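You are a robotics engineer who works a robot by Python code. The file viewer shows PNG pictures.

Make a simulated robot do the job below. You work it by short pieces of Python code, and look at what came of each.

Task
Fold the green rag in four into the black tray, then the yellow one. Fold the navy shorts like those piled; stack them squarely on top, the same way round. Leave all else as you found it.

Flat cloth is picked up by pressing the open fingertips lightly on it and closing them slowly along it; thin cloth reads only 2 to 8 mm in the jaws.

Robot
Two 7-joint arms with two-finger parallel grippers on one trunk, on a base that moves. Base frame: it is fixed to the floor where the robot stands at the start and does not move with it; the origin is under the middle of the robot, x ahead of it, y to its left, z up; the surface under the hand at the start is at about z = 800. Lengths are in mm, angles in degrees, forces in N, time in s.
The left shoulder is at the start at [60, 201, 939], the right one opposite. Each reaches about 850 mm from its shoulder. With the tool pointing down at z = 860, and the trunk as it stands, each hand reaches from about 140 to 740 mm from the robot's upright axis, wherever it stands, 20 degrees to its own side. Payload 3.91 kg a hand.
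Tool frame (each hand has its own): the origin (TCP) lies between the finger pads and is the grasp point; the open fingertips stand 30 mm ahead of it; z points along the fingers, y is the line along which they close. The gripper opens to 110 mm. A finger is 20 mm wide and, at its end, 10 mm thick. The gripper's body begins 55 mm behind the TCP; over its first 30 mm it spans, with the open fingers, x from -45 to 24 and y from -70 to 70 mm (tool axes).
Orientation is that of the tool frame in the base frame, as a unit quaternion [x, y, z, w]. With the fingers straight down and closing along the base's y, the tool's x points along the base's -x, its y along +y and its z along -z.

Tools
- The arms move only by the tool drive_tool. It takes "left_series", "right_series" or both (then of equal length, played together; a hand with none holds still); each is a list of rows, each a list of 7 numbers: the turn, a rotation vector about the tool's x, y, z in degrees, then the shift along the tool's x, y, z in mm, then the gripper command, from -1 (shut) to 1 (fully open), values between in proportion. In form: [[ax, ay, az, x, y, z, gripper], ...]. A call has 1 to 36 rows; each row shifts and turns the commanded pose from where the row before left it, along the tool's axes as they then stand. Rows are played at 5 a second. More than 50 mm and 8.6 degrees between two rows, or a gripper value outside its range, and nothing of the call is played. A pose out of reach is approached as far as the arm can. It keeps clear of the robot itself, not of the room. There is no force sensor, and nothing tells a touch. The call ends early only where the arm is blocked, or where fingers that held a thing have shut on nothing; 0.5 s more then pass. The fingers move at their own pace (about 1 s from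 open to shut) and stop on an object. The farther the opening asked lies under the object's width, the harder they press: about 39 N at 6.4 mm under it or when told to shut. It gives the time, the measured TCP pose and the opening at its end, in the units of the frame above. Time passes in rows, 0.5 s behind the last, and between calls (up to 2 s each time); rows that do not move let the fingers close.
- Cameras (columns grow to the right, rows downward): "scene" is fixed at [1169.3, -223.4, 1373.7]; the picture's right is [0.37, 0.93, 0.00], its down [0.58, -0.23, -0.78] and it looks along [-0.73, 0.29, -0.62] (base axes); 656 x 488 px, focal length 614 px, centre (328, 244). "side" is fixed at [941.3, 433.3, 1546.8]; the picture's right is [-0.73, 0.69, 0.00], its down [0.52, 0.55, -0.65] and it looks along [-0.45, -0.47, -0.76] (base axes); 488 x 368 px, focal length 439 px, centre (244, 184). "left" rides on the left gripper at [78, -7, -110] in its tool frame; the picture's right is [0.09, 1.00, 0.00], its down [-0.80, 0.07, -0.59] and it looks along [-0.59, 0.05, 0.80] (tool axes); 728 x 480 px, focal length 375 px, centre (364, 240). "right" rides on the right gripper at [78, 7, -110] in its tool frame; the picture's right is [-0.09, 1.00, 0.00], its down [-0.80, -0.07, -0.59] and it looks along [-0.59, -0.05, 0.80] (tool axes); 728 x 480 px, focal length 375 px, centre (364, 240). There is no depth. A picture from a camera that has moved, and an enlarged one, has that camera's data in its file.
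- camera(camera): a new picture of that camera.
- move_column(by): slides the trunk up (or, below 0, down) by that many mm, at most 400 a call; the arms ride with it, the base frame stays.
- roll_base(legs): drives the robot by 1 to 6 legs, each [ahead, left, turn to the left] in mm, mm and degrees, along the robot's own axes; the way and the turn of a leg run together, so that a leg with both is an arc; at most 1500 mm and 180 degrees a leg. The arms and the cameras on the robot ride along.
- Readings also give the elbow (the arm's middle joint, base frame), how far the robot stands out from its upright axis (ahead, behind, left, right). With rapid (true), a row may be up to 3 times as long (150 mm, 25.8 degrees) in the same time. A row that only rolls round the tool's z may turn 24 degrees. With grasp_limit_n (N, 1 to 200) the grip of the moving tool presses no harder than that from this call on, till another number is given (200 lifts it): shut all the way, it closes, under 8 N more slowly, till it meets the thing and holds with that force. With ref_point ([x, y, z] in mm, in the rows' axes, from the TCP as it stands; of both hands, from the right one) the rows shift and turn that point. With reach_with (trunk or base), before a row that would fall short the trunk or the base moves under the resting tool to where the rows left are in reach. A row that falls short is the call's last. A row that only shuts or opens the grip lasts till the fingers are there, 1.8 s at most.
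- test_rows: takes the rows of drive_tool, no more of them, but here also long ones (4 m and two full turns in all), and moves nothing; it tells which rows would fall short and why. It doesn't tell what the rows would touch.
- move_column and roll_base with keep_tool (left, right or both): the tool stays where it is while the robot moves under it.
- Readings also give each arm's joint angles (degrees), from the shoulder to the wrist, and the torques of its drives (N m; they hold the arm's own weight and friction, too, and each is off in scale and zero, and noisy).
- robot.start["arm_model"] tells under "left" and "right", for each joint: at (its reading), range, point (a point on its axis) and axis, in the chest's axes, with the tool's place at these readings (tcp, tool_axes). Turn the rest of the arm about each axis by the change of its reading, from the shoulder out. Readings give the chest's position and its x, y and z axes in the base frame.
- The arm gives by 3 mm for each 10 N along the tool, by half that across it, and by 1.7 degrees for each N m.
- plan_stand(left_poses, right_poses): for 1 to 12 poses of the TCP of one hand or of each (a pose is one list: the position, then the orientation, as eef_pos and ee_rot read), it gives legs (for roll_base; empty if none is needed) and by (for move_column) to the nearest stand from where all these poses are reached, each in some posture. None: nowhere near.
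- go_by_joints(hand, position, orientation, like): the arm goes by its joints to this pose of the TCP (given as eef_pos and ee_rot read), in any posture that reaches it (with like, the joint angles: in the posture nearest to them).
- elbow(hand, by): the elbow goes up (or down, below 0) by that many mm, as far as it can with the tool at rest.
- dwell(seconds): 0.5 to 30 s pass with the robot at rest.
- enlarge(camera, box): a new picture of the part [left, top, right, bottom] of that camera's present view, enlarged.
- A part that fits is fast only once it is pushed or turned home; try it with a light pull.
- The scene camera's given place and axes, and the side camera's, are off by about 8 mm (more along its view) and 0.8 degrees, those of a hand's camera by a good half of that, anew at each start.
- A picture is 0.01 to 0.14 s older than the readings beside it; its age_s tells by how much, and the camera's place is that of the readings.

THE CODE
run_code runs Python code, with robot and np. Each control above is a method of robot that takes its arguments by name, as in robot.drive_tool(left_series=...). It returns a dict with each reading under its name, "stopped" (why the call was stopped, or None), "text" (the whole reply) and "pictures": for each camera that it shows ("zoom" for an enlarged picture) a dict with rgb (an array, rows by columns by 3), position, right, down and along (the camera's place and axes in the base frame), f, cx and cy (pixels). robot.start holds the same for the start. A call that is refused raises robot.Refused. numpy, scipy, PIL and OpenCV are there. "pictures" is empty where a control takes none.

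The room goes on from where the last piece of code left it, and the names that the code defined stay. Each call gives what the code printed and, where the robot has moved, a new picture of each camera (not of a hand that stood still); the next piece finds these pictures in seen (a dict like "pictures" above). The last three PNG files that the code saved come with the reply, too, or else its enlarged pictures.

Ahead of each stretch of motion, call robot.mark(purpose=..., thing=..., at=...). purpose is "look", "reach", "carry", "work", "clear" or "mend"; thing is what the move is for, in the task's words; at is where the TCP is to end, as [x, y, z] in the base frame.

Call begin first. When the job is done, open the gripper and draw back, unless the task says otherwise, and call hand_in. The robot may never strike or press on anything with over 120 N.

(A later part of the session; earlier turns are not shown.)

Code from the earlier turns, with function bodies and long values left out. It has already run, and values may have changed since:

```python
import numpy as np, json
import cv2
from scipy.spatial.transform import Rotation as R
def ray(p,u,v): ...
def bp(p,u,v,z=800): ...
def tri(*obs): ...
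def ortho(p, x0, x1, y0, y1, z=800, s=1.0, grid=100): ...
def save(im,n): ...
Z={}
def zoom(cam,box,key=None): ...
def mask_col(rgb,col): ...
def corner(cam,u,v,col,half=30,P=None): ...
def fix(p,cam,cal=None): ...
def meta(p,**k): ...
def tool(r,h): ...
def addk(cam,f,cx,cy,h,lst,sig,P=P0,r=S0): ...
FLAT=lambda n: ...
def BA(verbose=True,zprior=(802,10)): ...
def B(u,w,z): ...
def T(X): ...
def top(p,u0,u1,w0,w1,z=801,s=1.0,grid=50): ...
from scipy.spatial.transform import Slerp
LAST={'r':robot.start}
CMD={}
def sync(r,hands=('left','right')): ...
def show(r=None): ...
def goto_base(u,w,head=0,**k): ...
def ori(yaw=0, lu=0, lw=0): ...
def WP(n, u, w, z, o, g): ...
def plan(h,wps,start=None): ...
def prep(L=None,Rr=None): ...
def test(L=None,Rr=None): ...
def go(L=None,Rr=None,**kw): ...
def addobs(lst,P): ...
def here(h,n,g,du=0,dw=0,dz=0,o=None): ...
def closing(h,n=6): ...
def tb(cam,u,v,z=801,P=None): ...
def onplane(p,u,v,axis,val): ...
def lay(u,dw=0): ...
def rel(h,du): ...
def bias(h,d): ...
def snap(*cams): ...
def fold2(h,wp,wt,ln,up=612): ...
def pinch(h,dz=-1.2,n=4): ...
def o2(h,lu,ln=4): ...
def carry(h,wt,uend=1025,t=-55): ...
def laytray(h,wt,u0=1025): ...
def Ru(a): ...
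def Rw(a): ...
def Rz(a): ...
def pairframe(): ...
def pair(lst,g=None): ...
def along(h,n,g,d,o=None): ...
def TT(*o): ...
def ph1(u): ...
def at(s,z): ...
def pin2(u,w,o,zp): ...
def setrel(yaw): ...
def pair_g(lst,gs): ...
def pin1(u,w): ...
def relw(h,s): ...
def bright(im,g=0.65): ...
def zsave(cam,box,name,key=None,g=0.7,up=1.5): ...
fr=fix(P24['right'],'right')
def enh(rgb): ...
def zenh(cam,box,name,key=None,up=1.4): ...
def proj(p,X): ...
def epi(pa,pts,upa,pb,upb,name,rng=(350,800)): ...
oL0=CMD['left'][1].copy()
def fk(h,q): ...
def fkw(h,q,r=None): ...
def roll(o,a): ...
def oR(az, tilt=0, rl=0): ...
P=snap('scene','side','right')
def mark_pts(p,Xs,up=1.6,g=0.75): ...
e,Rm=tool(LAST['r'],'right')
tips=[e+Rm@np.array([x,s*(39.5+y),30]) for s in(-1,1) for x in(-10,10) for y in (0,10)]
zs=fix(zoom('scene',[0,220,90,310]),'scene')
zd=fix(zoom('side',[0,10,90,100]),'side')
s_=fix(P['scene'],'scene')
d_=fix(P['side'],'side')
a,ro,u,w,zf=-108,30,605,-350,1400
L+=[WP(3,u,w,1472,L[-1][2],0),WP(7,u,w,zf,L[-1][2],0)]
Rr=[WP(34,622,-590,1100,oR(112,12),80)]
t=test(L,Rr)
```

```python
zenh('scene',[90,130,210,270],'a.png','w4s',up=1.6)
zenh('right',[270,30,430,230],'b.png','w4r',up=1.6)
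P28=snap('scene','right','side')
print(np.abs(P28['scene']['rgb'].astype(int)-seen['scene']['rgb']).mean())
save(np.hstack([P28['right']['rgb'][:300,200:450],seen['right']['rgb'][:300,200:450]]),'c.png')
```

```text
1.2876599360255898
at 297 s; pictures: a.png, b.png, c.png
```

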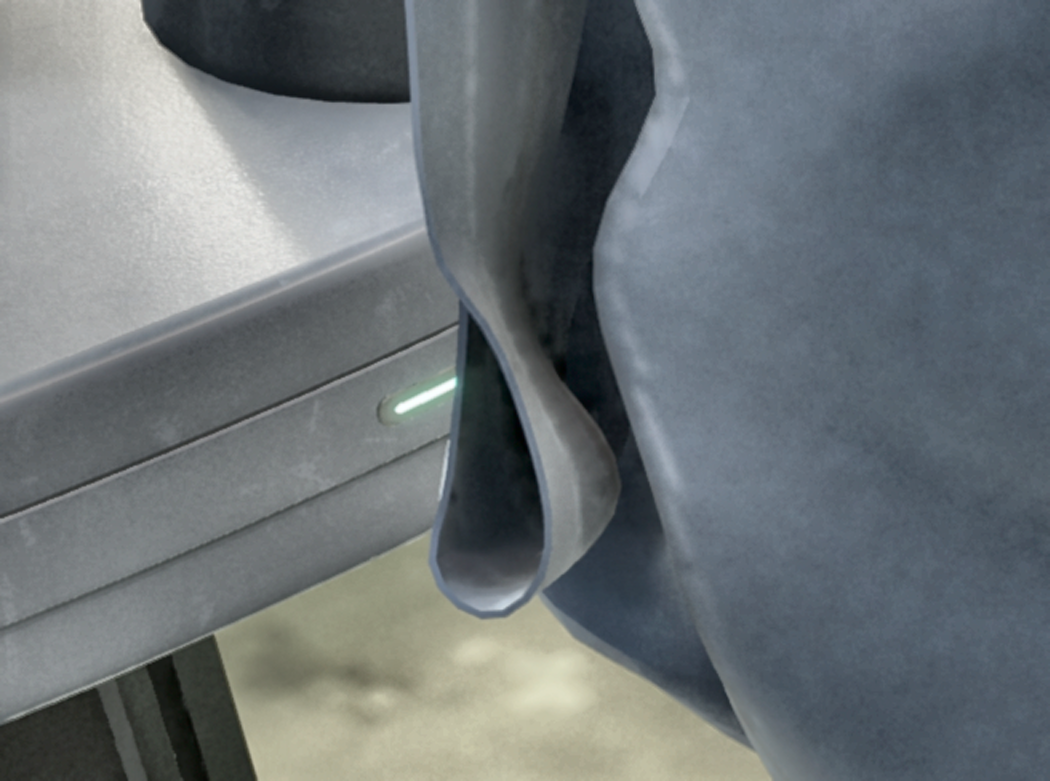

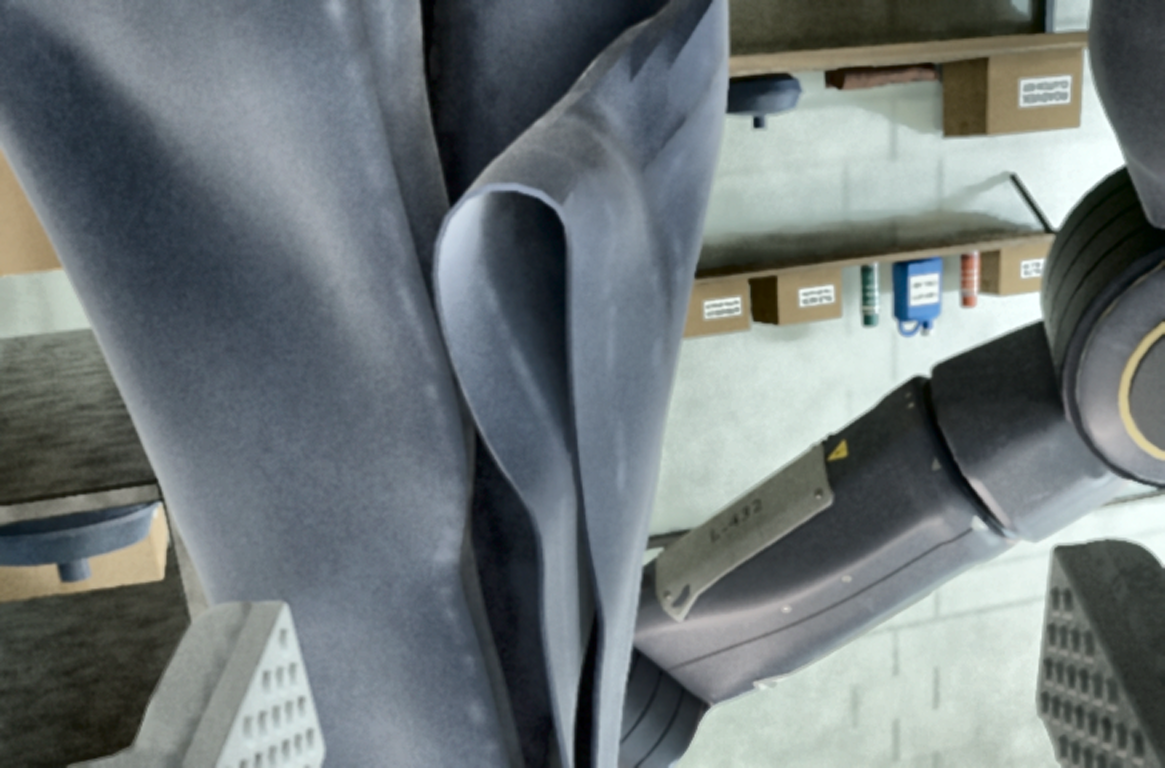

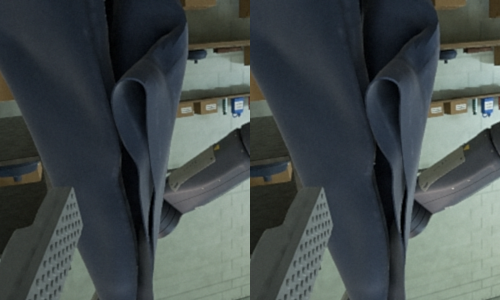

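```python
S=fix(Z['w4s'],'scene');Rc_=fix(Z['w4r'],'right')
for nm,a,b in [('bottom',(487,615),(505,187)),('kink',(435,565),(560,207)),('bulge',(548,520),(437,270)),('neck',(440,265),(535,520)),('junction',(545,597),(575,95))]:
    print(nm,end=' ');TT((S,a[0]/1.6,a[1]/1.6),(Rc_,b[0]/1.6,b[1]/1.6))
epi(S,[(487,615),(435,565),(548,520),(440,265),(620,485),(410,20)],1.6,Rc_,1.6,'a.png',(450,700))
epi(Rc_,[(505,187),(560,207),(437,270),(535,520),(575,95),(565,740)],1.6,S,1.6,'b.png',(200,450))
```

```text
bottom [ 601.1 -468.9 1054.2] [[0.0, 0.0], [0.0, 0.0]]
kink [ 591.6 -470.9 1058.8] [[2.3, 2.6], [2.3, 2.2]]
bulge [ 610.5 -458.7 1069.2] [[8.0, 9.9], [8.1, 7.5]]
neck [ 600.4 -463.2 1114.1] [[2.2, 2.1], [1.6, 1.5]]
junction [ 582.1 -451.4 1039.3] [[-3.6, -4.4], [-3.8, -3.7]]
at 297 s; pictures: a.png, b.png
```

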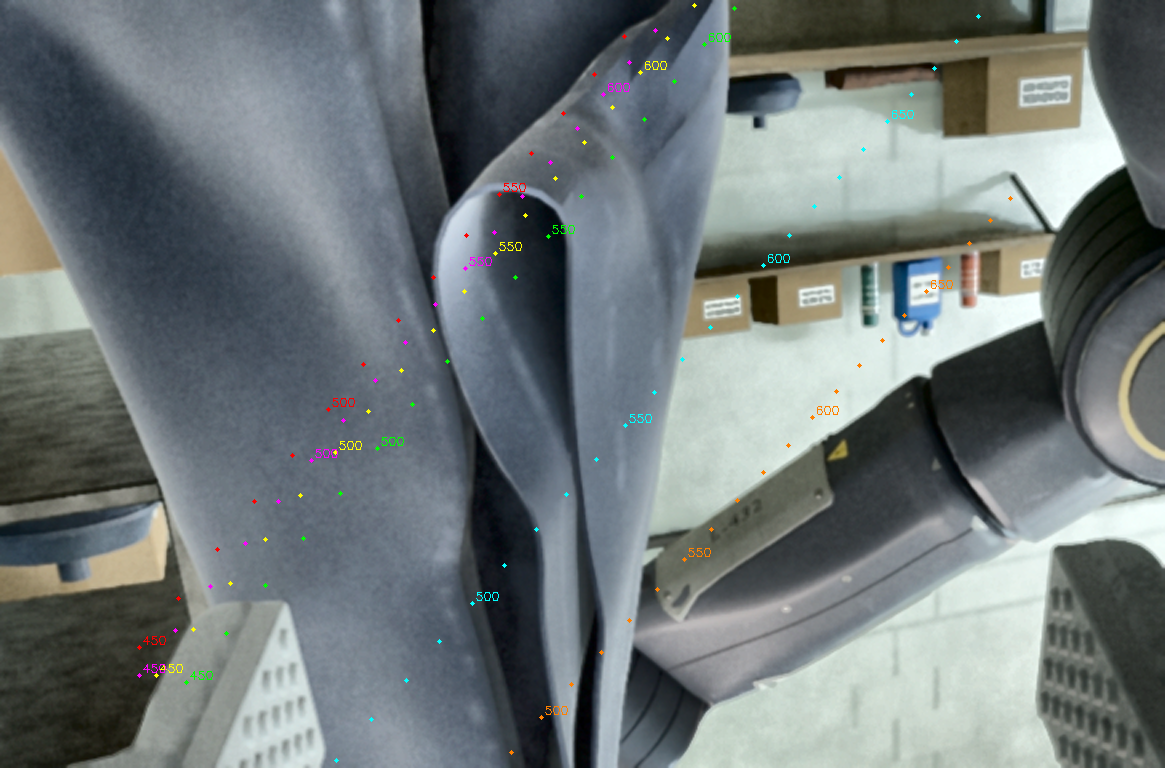

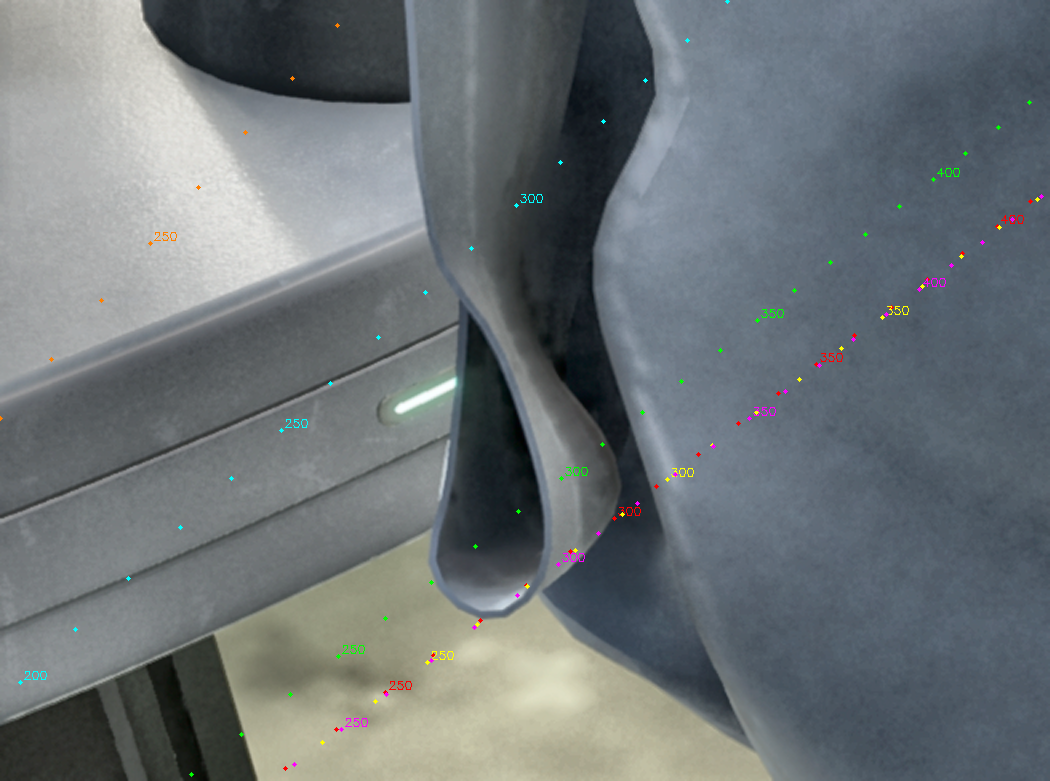

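```python
o=oR(124,10);d=T(o[:,2]);print(d)
tip=np.array([601,-466,1073])+24*d
pre=tip-65*d
Rr=[WP(6,*pre,o,58),WP(6,*tip,o,56)]
t=test(None,Rr)
if 'every row is in reach' in t['text']:
    robot.mark(purpose='reach',thing='navy shorts',at=list(map(float,B(*(tip-30*d)))))
    r=go(None,Rr)
```

```text
[-0.55069751  0.81644263 -0.17364818]
right 12 rows; max step 18.7 max turn 2.0
every row is in reach
right 12 rows; max step 18.7 max turn 2.0
t 300.4 stopped: None base [325.7, -326.0, 21.9] chest z 1137.2
left tip [ 602.9 -350.2 1400.5] err [-2.8 -0.   0.4] ang 1.8 w 3.2 q [27.4, 45.6, 99.6, 57.1, -17.0, 99.9, -172.4] tq [-6.38, -19.38, 3.33, -3.71, 1.25, -1.3, -0.01]
right tip [ 587.3 -446.  1070.2] err [-0.5  0.4  1.2] ang 0.4 w 54.9 q [32.3, 62.9, 48.6, 86.2, 11.6, 80.5, -110.8] tq [-4.45, -14.73, 6.33, -2.54, 0.81, 0.38, 0.02]
at 301 s; pictures: scene, right, side
```

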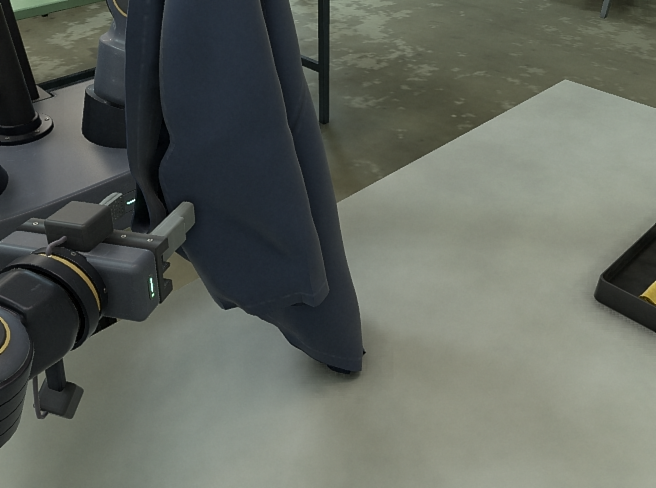

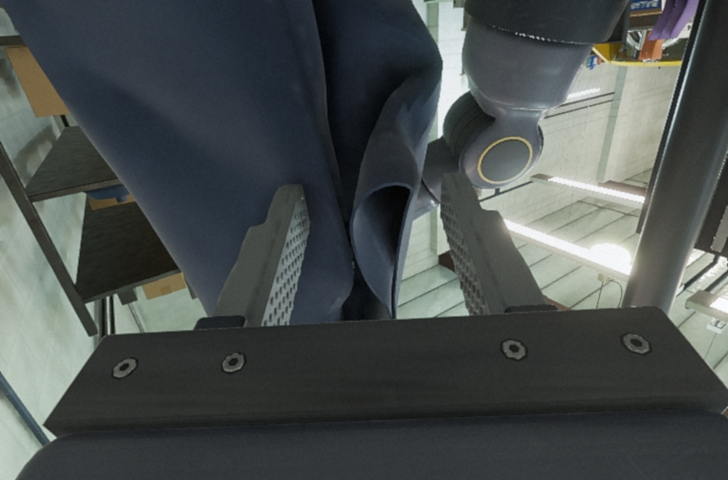

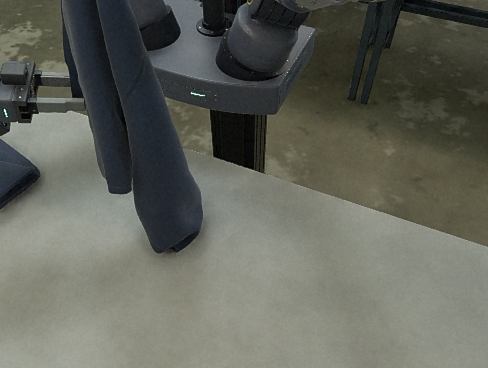

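```python
P29=snap('scene','right')
e,Rm=tool(LAST['r'],'right')
# leg edge: same feature in the two right-camera views (bright spot at the hem corner)
a=fix(P28['right'],'right');b=fix(P29['right'],'right')
zenh('right',[270,130,470,330],'a.png','w5r',up=1.6)
zenh('scene',[90,150,230,270],'b.png','w5s',up=1.6)
X,er=tri((a,324,163),(b,353,263));print(T(X),er,'tool frame',(Rm.T@(X-e)).round(1))
X,er=tri((fix(Z['w4r'],'right'),505/1.6,187/1.6),(b,385,185));print(T(X),er,'tool frame',(Rm.T@(X-e)).round(1))
```

```text
[ 593.90000761 -420.12239701 1115.56886132] [[6.9, -6.5], [-10.3, 11.5]] tool frame [-47.7 -20.   39.9]
[ 601.57491414 -473.26940857 1053.302513  ] [[2.4, -3.4], [-2.0, 2.7]] tool frame [21.8  3.4  2.6]
at 301 s; pictures: a.png, b.png
```

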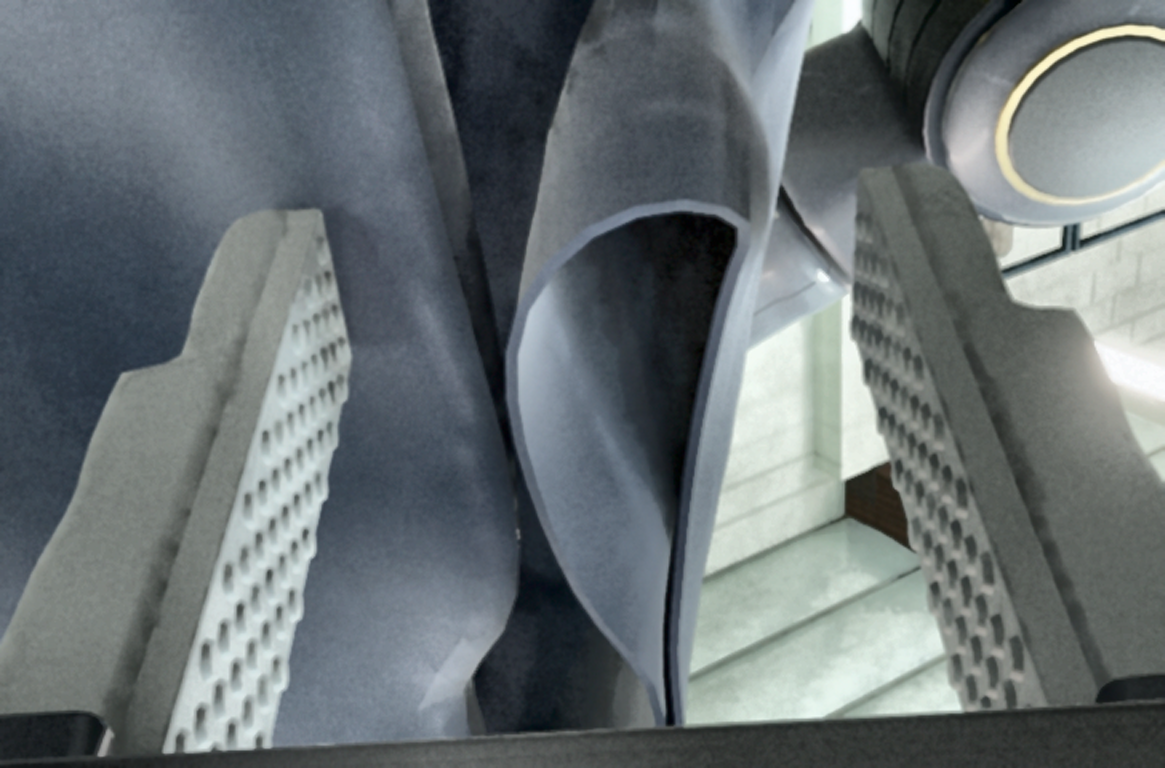

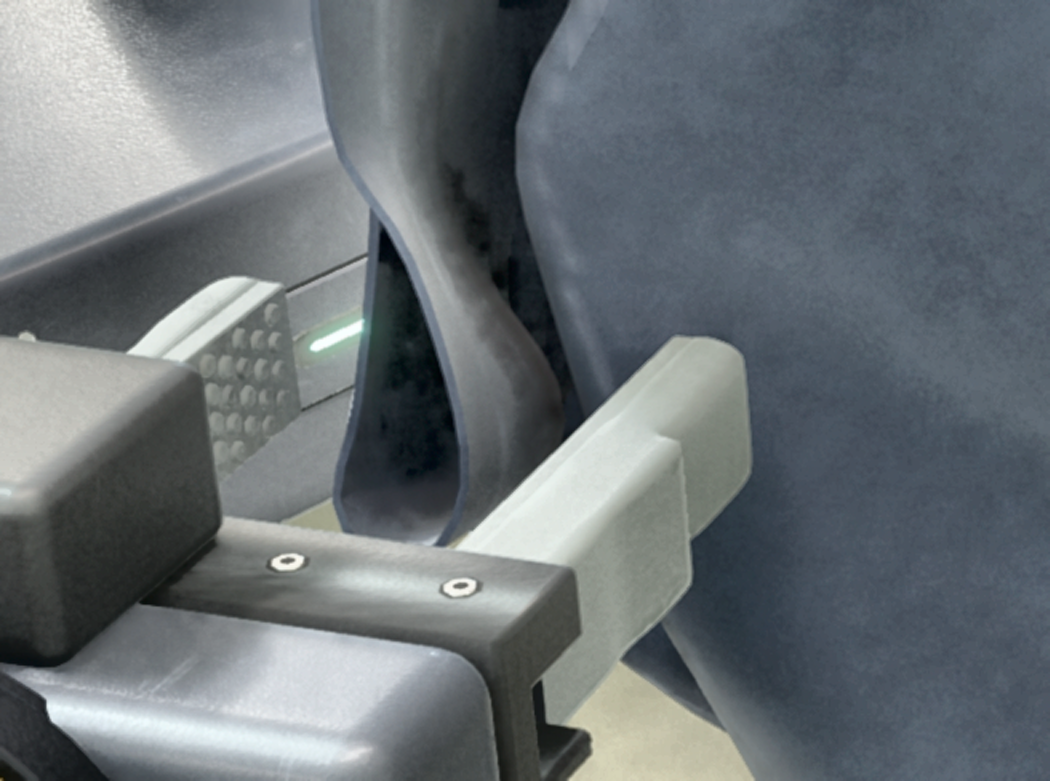

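```python
Rr=[along('right',3,20,-3),along('right',2,0,-3),along('right',2,0,-3)]
robot.mark(purpose='reach',thing='navy shorts',at=list(map(float,CMD['right'][0]-3*CMD['right'][1][:,2])))
r=go(None,Rr)
```

```text
right 7 rows; max step 1.5 max turn 0.0
t 307.4 stopped: None base [325.7, -326.0, 21.9] chest z 1137.2
left tip [ 602.8 -350.3 1400.5] err [-2.9 -0.1  0.4] ang 1.8 w 3.2 q [27.4, 45.6, 99.6, 57.1, -17.0, 99.9, -172.3] tq [-6.25, -19.42, 3.25, -3.66, 1.22, -1.3, -0.03]
right tip [ 588.6 -448.6 1070.8] err [-0.8  0.3  1.3] ang 0.4 w 3.2 q [32.5, 62.8, 48.7, 85.9, 11.4, 80.9, -111.0] tq [-4.71, -14.85, 6.35, -2.72, 0.91, 0.43, 0.06]
at 307 s; pictures: scene, right, side
```

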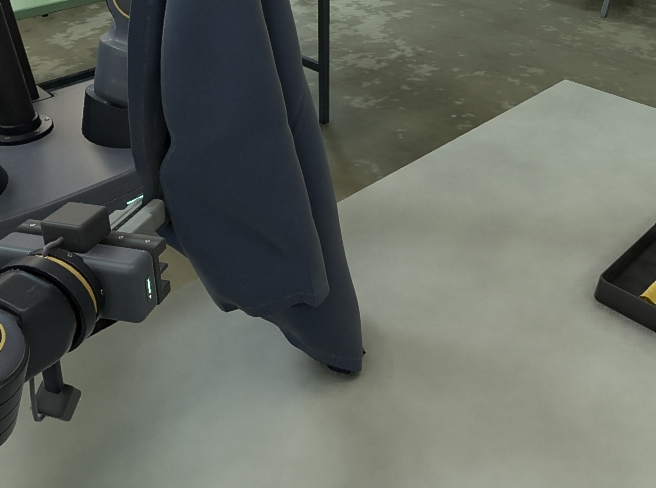

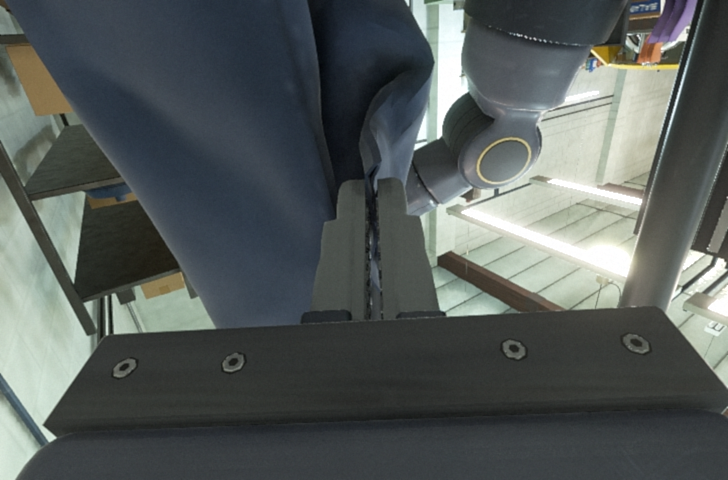

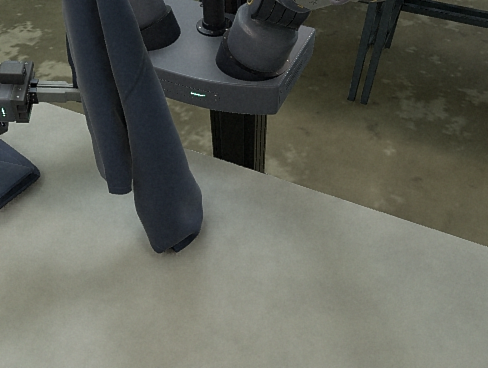

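```python
def tipc(h):
    p,Rm=CMD[h];return T(p+30*Rm[:,2])
def slerp(a,b,f): return Slerp([0,1],R.from_matrix([a,b]))([f]).as_matrix()[0]
l0,r0=tipc('left'),tipc('right');print(l0,r0,np.linalg.norm(l0-r0))
oLc,oRc=CMD['left'][1],CMD['right'][1]
oLf=ori(-90,-40,8);oRf=ori(90,-40,-8)
m0=(l0+r0)/2;m1=np.array([740,-330,1335.])
d0=(l0-r0)/np.linalg.norm(l0-r0);d1=np.array([0,1.,0])
def dsl(f):
    th=np.arccos(d0@d1);return (np.sin((1-f)*th)*d0+np.sin(f*th)*d1)/np.sin(th)
L=[];Rr=[]
for f,fz,D in [(.12,.3,338),(.35,.7,330),(.65,.95,328),(.9,1,334),(1,1,340)]:
    m=m0+(m1-m0)*np.array([f,f,fz]);d=dsl(f)
    L.append(WP(5,*(m+d*D/2),slerp(oLc,oLf,f),0));Rr.append(WP(5,*(m-d*D/2),slerp(oRc,oRf,f),0))
    print((m+d*D/2).round(0),(m-d*D/2).round(0))
t=test(L,Rr)
```

```text
[ 605. -350. 1400.] [ 589.43535236 -448.85470479 1069.35338827] 345.45867012534524
[ 622. -319. 1417.] [ 607. -464. 1112.]
[ 653. -264. 1427.] [ 641. -486. 1183.]
[ 693. -206. 1401.] [ 687. -502. 1259.]
[ 727. -171. 1356.] [ 725. -503. 1314.]
[ 740. -160. 1335.] [ 740. -500. 1335.]
left 25 rows; max step 13.8 max turn 7.7
right 25 rows; max step 18.9 max turn 5.8
every row is in reach
at 307 s; pictures: scene, side
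```

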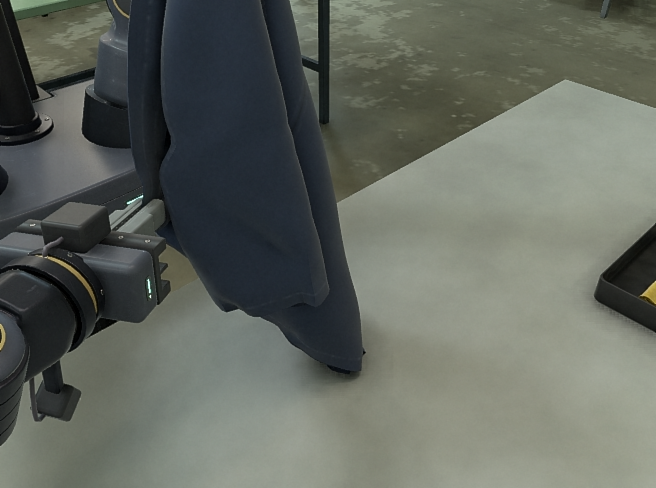

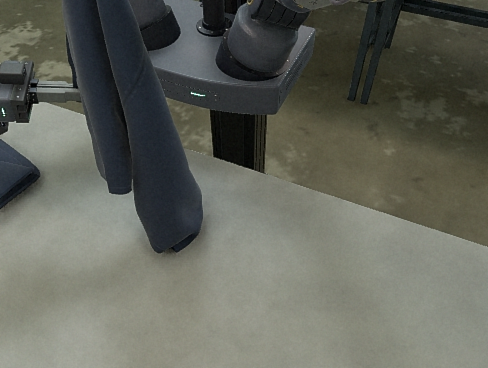

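```python
robot.mark(purpose='work',thing='navy shorts',at=list(map(float,B(740,-500,1358))))
r=go(L,Rr)
```

```text
left 25 rows; max step 13.8 max turn 7.7
right 25 rows; max step 18.9 max turn 5.8
t 312.7 stopped: None base [325.7, -326.0, 21.9] chest z 1137.2
left tip [ 732.1 -156.6 1334.4] err [-8.1  3.  -0.7] ang 1.6 w 3.2 q [48.9, 11.9, 69.2, 75.6, -33.0, 64.6, -77.5] tq [-4.22, -12.99, 1.79, -7.6, -0.23, -1.05, 0.04]
right tip [ 739.6 -499.9 1336.4] err [-0.5 -0.3  1.2] ang 0.8 w 3.2 q [-5.4, 18.7, 36.2, 73.9, -44.0, 66.2, -53.5] tq [-2.96, -10.61, 3.21, -7.67, -0.83, -0.82, 0.08]
at 313 s; pictures: scene, right, left, side
```

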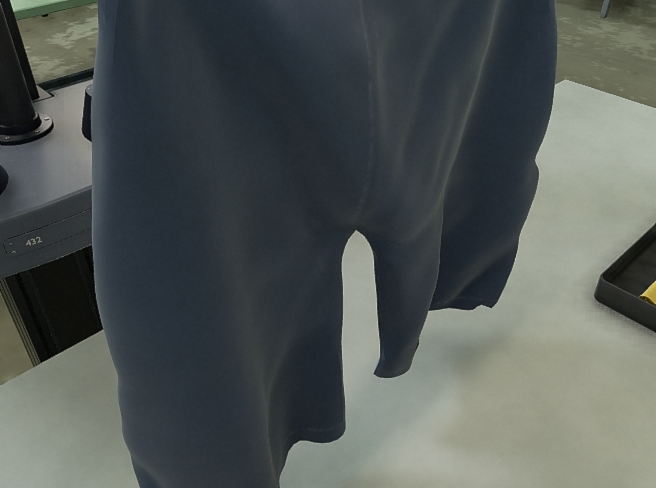

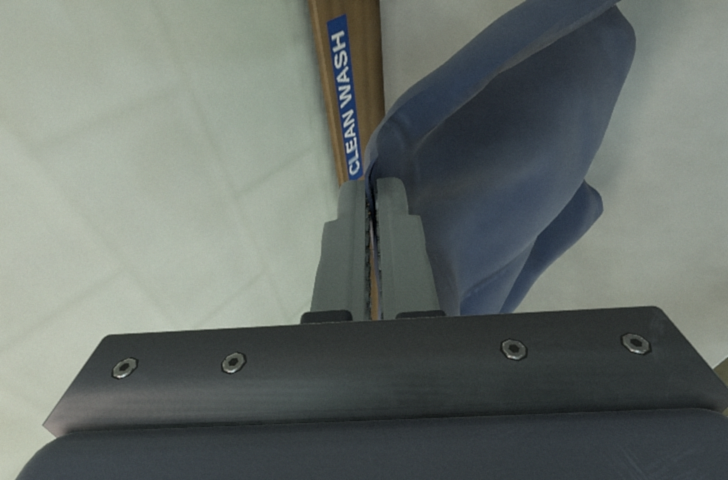

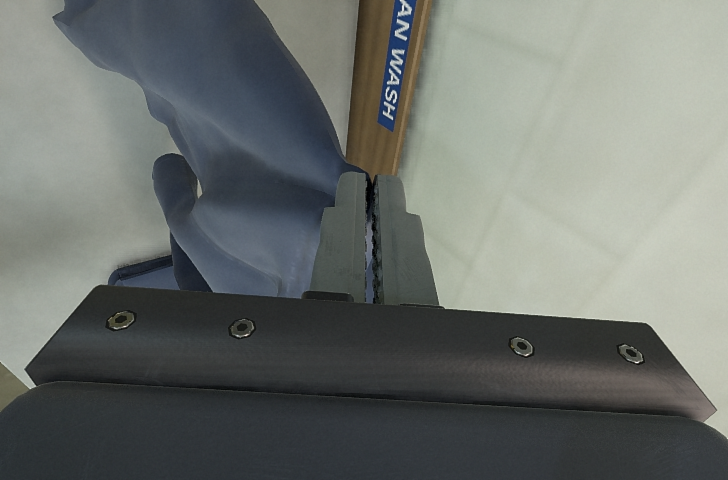

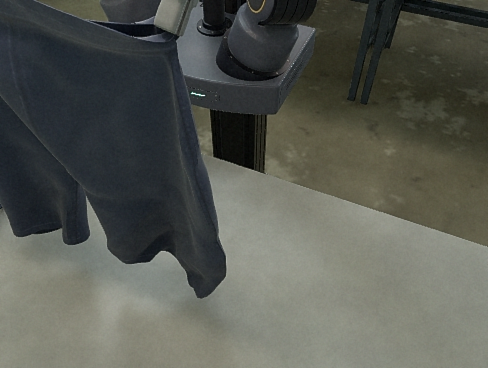

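```python
sync(LAST['r'],['left'])
P30=snap('scene','side','left','right')
zenh('side',[0,0,240,180],'a.png','w6d',up=2)
save(cv2.resize(enh(bright(P30['side']['rgb'][:330,:330],0.75)),None,fx=3,fy=3,interpolation=cv2.INTER_CUBIC),'b.png')
save(cv2.resize(enh(bright(P30['scene']['rgb'],0.75)),None,fx=1.6,fy=1.6,interpolation=cv2.INTER_CUBIC),'c.png')
```

```text
at 316 s; pictures: a.png, b.png, c.png
```

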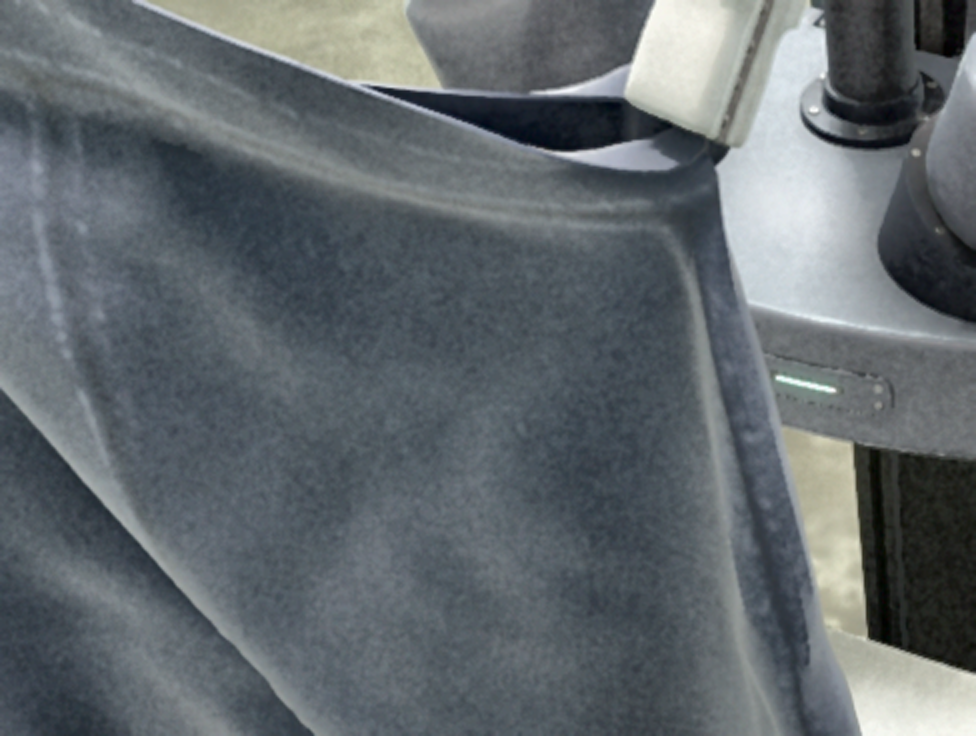

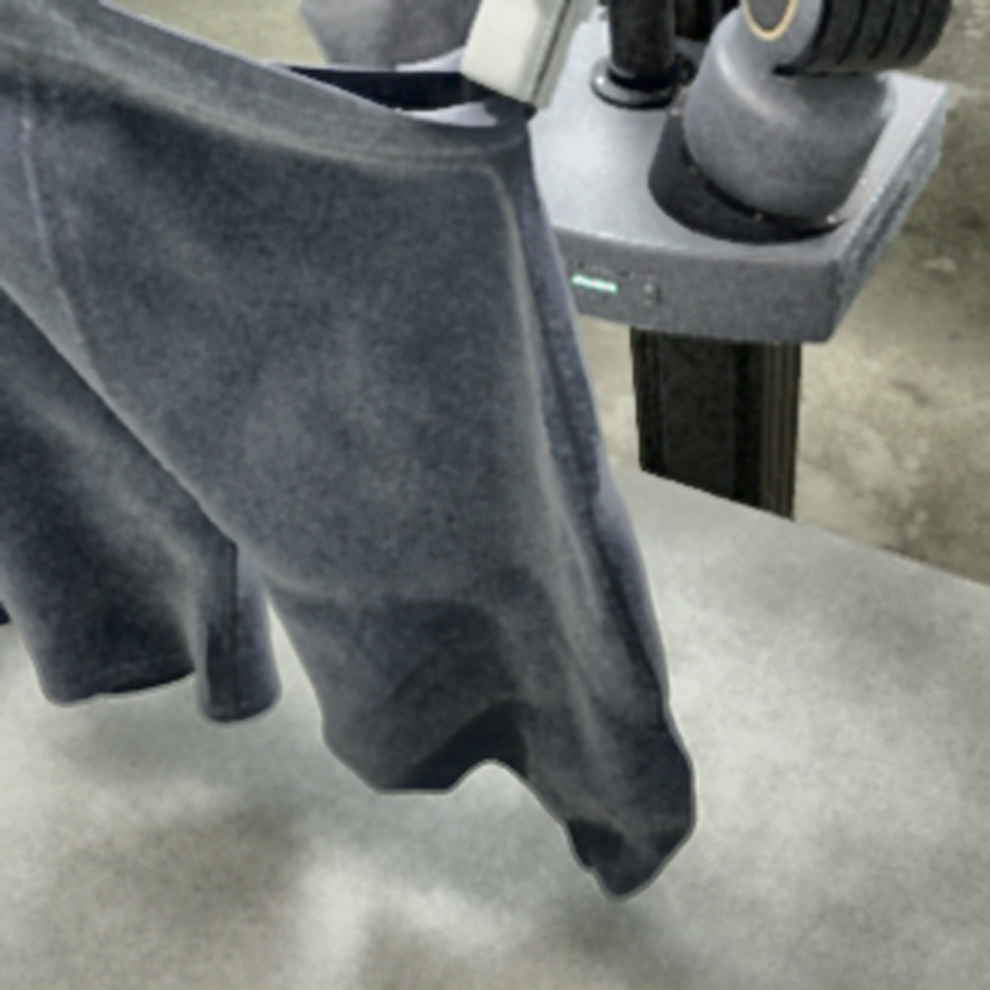

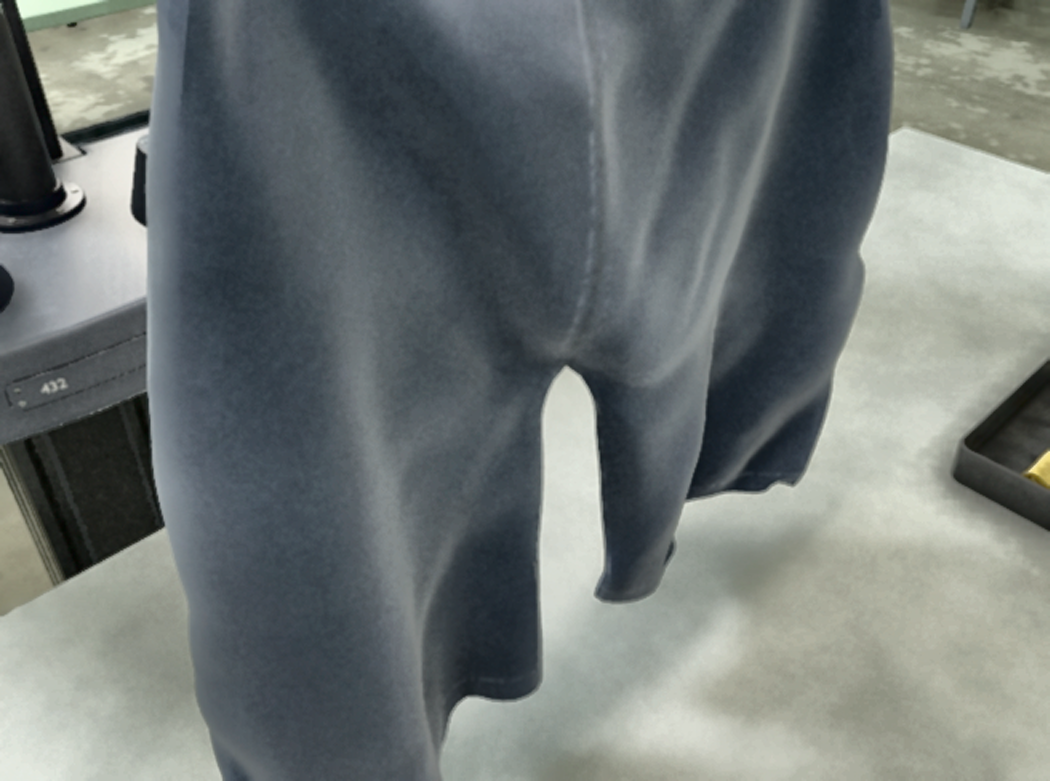

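```python
cands=[]
def walk(n,o,depth=0):
    if isinstance(o,dict):
        if 'rgb' in o and 'position' in o: cands.append((n,o))
        elif depth<2:
            for k,v in o.items(): walk(n+'.'+str(k),v,depth+1)
for k,v in list(globals().items()):
    if isinstance(v,dict) and k not in('__builtins__',): walk(k,v)
walk('start',robot.start['pictures'])
X=B(850,-820,826);res=[];ids=set()
for n,p in cands:
    if id(p['rgb']) in ids: continue
    ids.add(id(p['rgb']))
    d=X-np.array(p['position']);z=d@np.array(p['along'])
    if z<=0: continue
    q=proj(p,X);H,W=p['rgb'].shape[:2]
    if 0<=q[0]<W and 0<=q[1]<H: res.append((round(p['f']/z,2),n,q.round(0).tolist(),T(p['position']).round(0).tolist()))
for x in sorted(res,reverse=True)[:14]: print(x)
zenh('left',[100,120,380,310],'a.png','w6l',up=1.6)
zenh('right',[400,60,640,320],'b.png','w6r',up=1.6)
```

```text
(np.float64(1.32), 'Z.pile_r', [298.0, 410.0], [562.0, -772.0, 1250.0])
(np.float64(1.31), 'Z.pile_l', [24.0, 412.0], [522.0, -406.0, 1199.0])
(np.float64(0.79), 'fl', [16.0, 250.0], [524.0, -408.0, 1198.0])
(np.float64(0.73), 'fr', [352.0, 228.0], [560.0, -776.0, 1246.0])
(np.float64(0.4), 'seen.left', [242.0, 286.0], [641.0, -62.0, 1426.0])
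(np.float64(0.4), 'P30.left', [243.0, 286.0], [641.0, -62.0, 1426.0])
(np.float64(0.4), 'P27.left', [187.0, 292.0], [510.0, -161.0, 1558.0])
(np.float64(0.4), 'P26.left', [187.0, 292.0], [510.0, -161.0, 1558.0])
(np.float64(0.31), 'P9.left', [409.0, 400.0], [602.0, 409.0, 1293.0])
at 317 s; pictures: a.png, b.png
```

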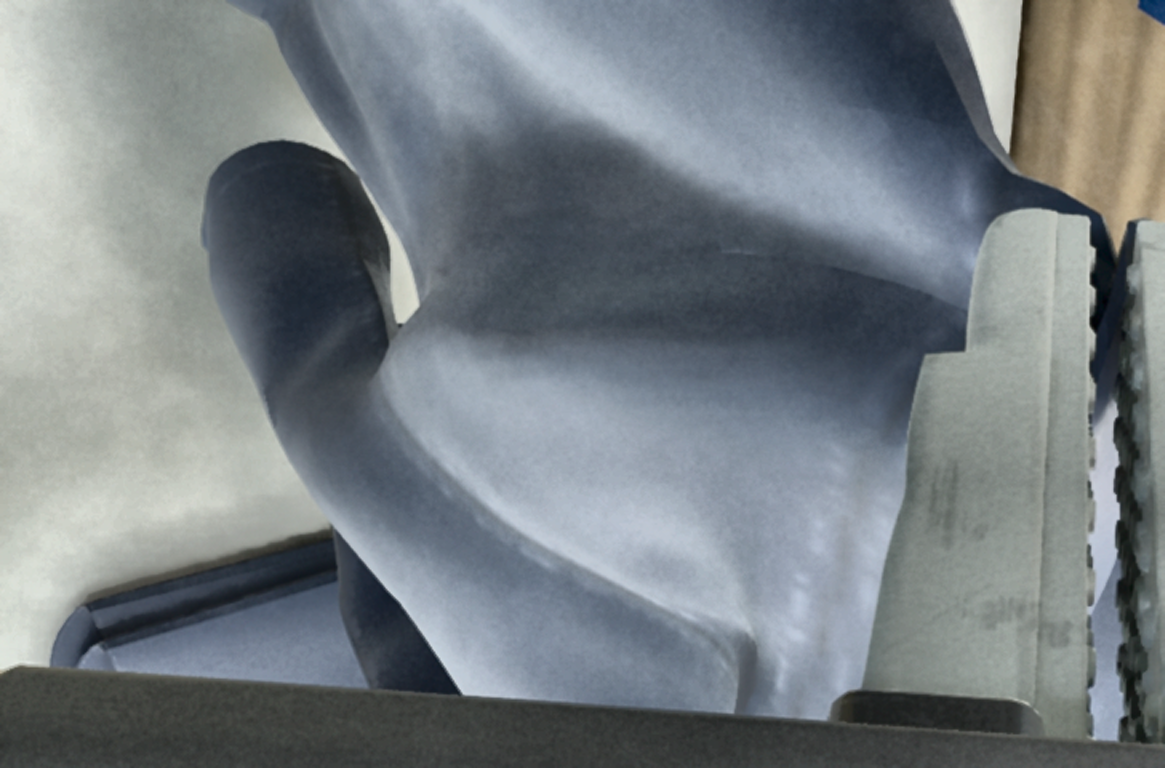

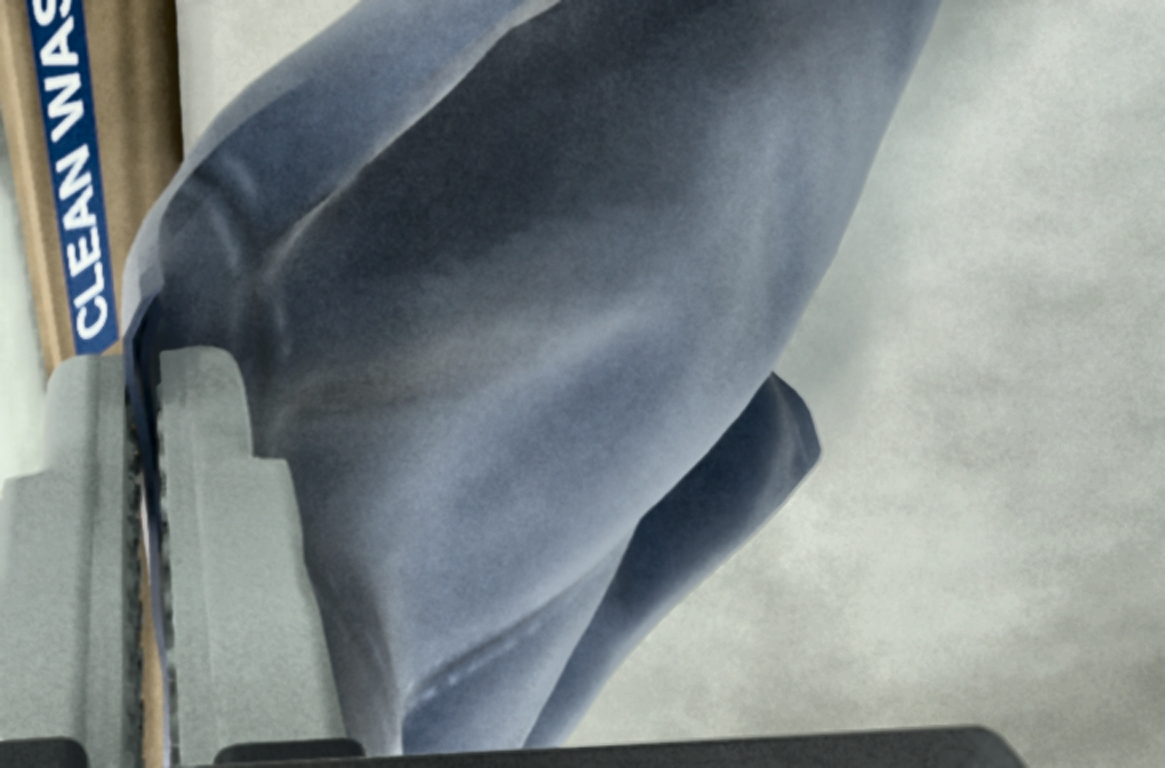

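```python
save(cv2.resize(enh(bright(Z['pile_r']['rgb'],0.75)),None,fx=1.7,fy=1.7,interpolation=cv2.INTER_CUBIC),'a.png')
save(cv2.resize(enh(bright(Z['pile_l']['rgb'],0.75)),None,fx=1.7,fy=1.7,interpolation=cv2.INTER_CUBIC),'b.png')
save(enh(bright(top(fix(fr,'right') if False else fr,560,940,-980,-600,826,2.5,50),0.75)),'c.png')
```

```text
Traceback (most recent call last):
  File "code126", line 3, in <module>
    save(enh(bright(top(fix(fr,'right') if False else fr,560,940,-980,-600,826,2.5,50),0.75)),'c.png')
                    ~~~^^^^^^^^^^^^^^^^^^^^^^^^^^^^^^^^^^^^^^^^^^^^^^^^^^^^^^^^^^^^^^^
  File "code7", line 10, in top
    im=ortho(q,u0,u1,w0,w1,z,s,0)
  File "code2", line 26, in ortho
    uv[beh]=-10
    ~~^^^^^
IndexError: boolean index did not match indexed array along axis 0; size of axis is 2 but size of corresponding boolean axis is 950
at 317 s; pictures: a.png, b.png
```

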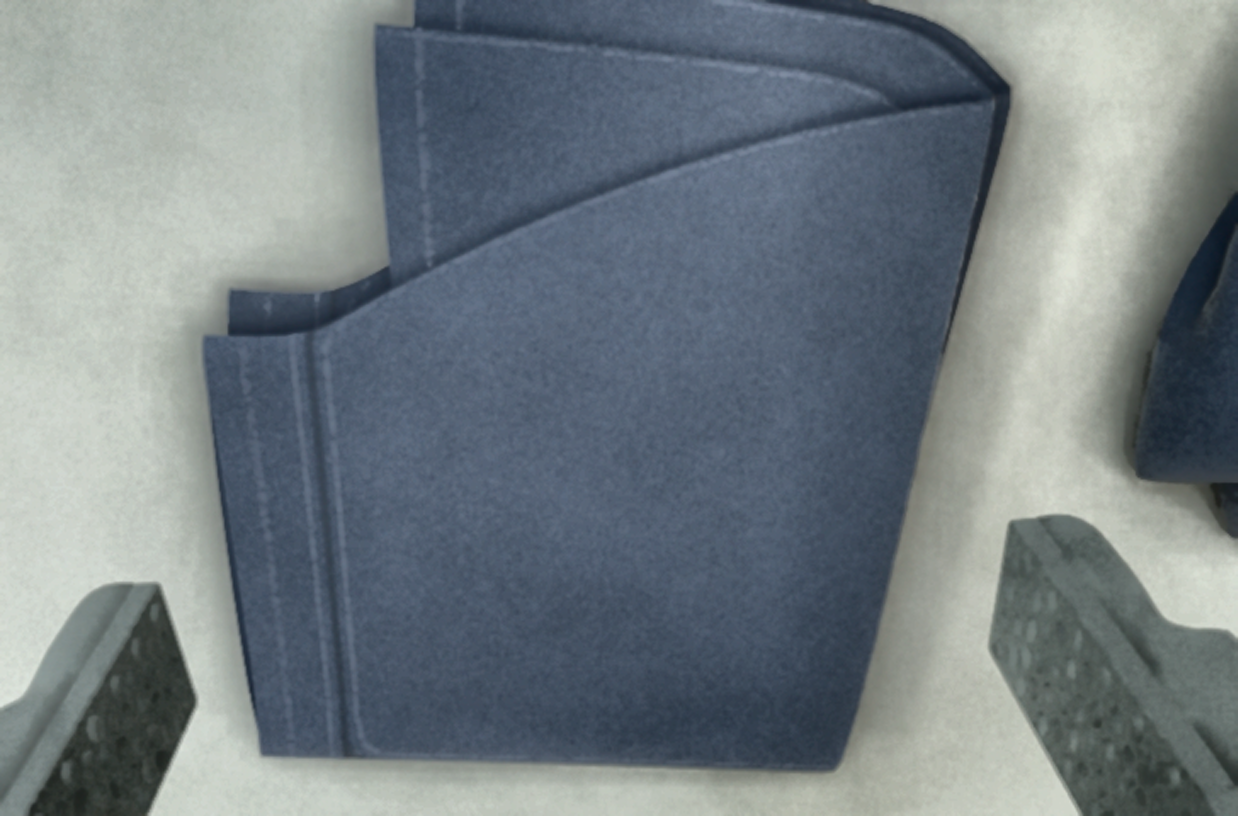

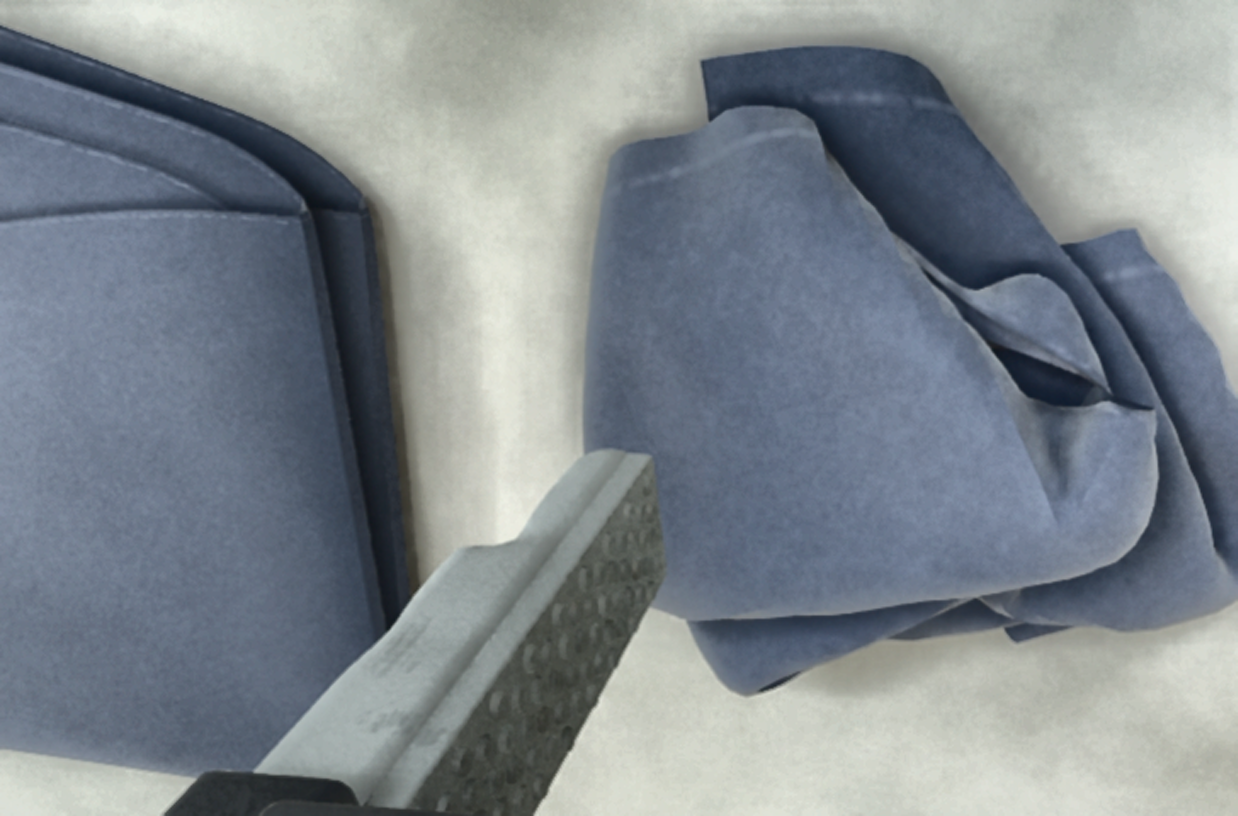

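```python
def proj(p,X):
    d=np.array(X,float)-np.array(p['position']);z=d@np.array(p['along'])
    return np.stack([p['cx']+p['f']*(d@np.array(p['right']))/z,p['cy']+p['f']*(d@np.array(p['down']))/z],-1)
print(LAST['r']['stands out'],LAST['r']['trunk travel left (down, up)'])
P31=snap('scene','side')
s_=fix(P31['scene'],'scene');d_=fix(P31['side'],'side')
save(np.hstack([bright(P31['scene']['rgb'],.75),cv2.resize(bright(P31['side']['rgb'],.75),(647,488))]),'a.png')
```

```text
[570.0, 290.0, 440.0, 380.0] [-582.0, 8.0]
at 317 s; pictures: a.png
```

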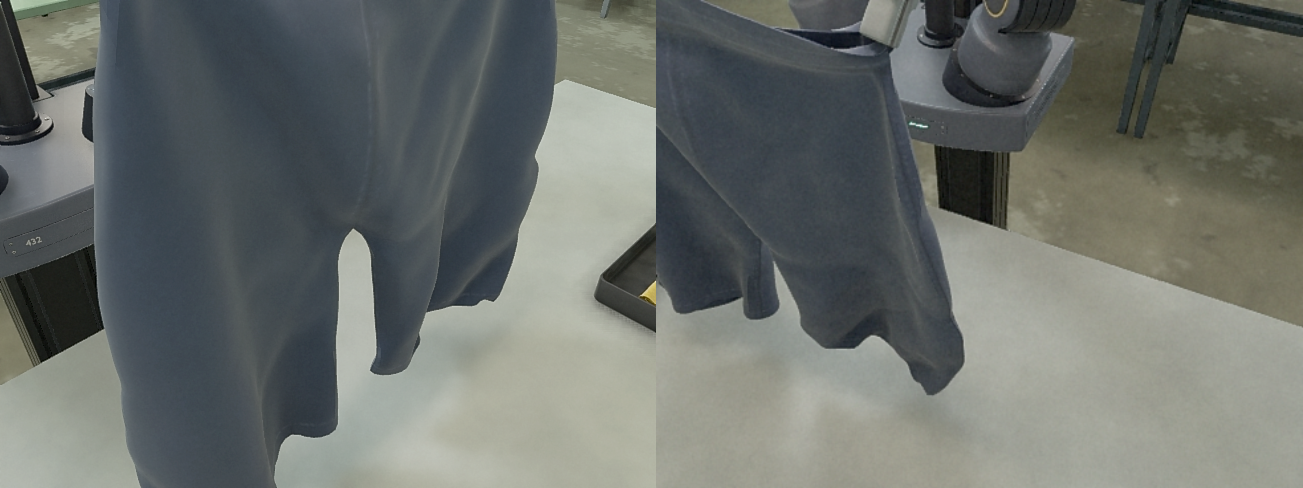

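```python
TT((s_,490,300),(d_,208,297));TT((s_,325,435),(d_,80,240));TT((s_,353,229),(d_,85,184));TT((s_,395,374),(d_,135,262))
wc=-325;hw=176
def both(lst):
    return ([WP(n,u,wc+hw,z,ori(-90,lu,lw),g) for n,u,z,lu,lw,g in lst],[WP(n,u,wc-hw,z,ori(90,lu,-lw),g) for n,u,z,lu,lw,g in lst])
path=[(5,900,1345,-55,6,0),(4,1005,1312,-62,5,0),(3,985,1235,-56,4,0),(4,880,1100,-44,3,0),(4,750,965,-34,2,0),(4,625,865,-26,1,0),(3,555,826,-24,0,0),(3,512,812,-22,0,0)]
L,Rr=both(path);t=test(L,Rr)
```

```text
[ 760.1 -133.4  874.8] [[0.6, 0.6], [0.2, -0.6]]
[ 755.4 -400.4  868.1] [[-0.7, -0.8], [-0.2, 0.5]]
[ 735.6 -335.7 1058.3] [[10.6, 12.2], [1.9, -9.0]]
[ 747.7 -288.2  857.9] [[0.0, 0.0], [0.0, -0.0]]
left 30 rows; max step 47.0 max turn 3.0
right 30 rows; max step 47.0 max turn 3.0
every row is in reach
at 317 s; pictures: scene, side
```

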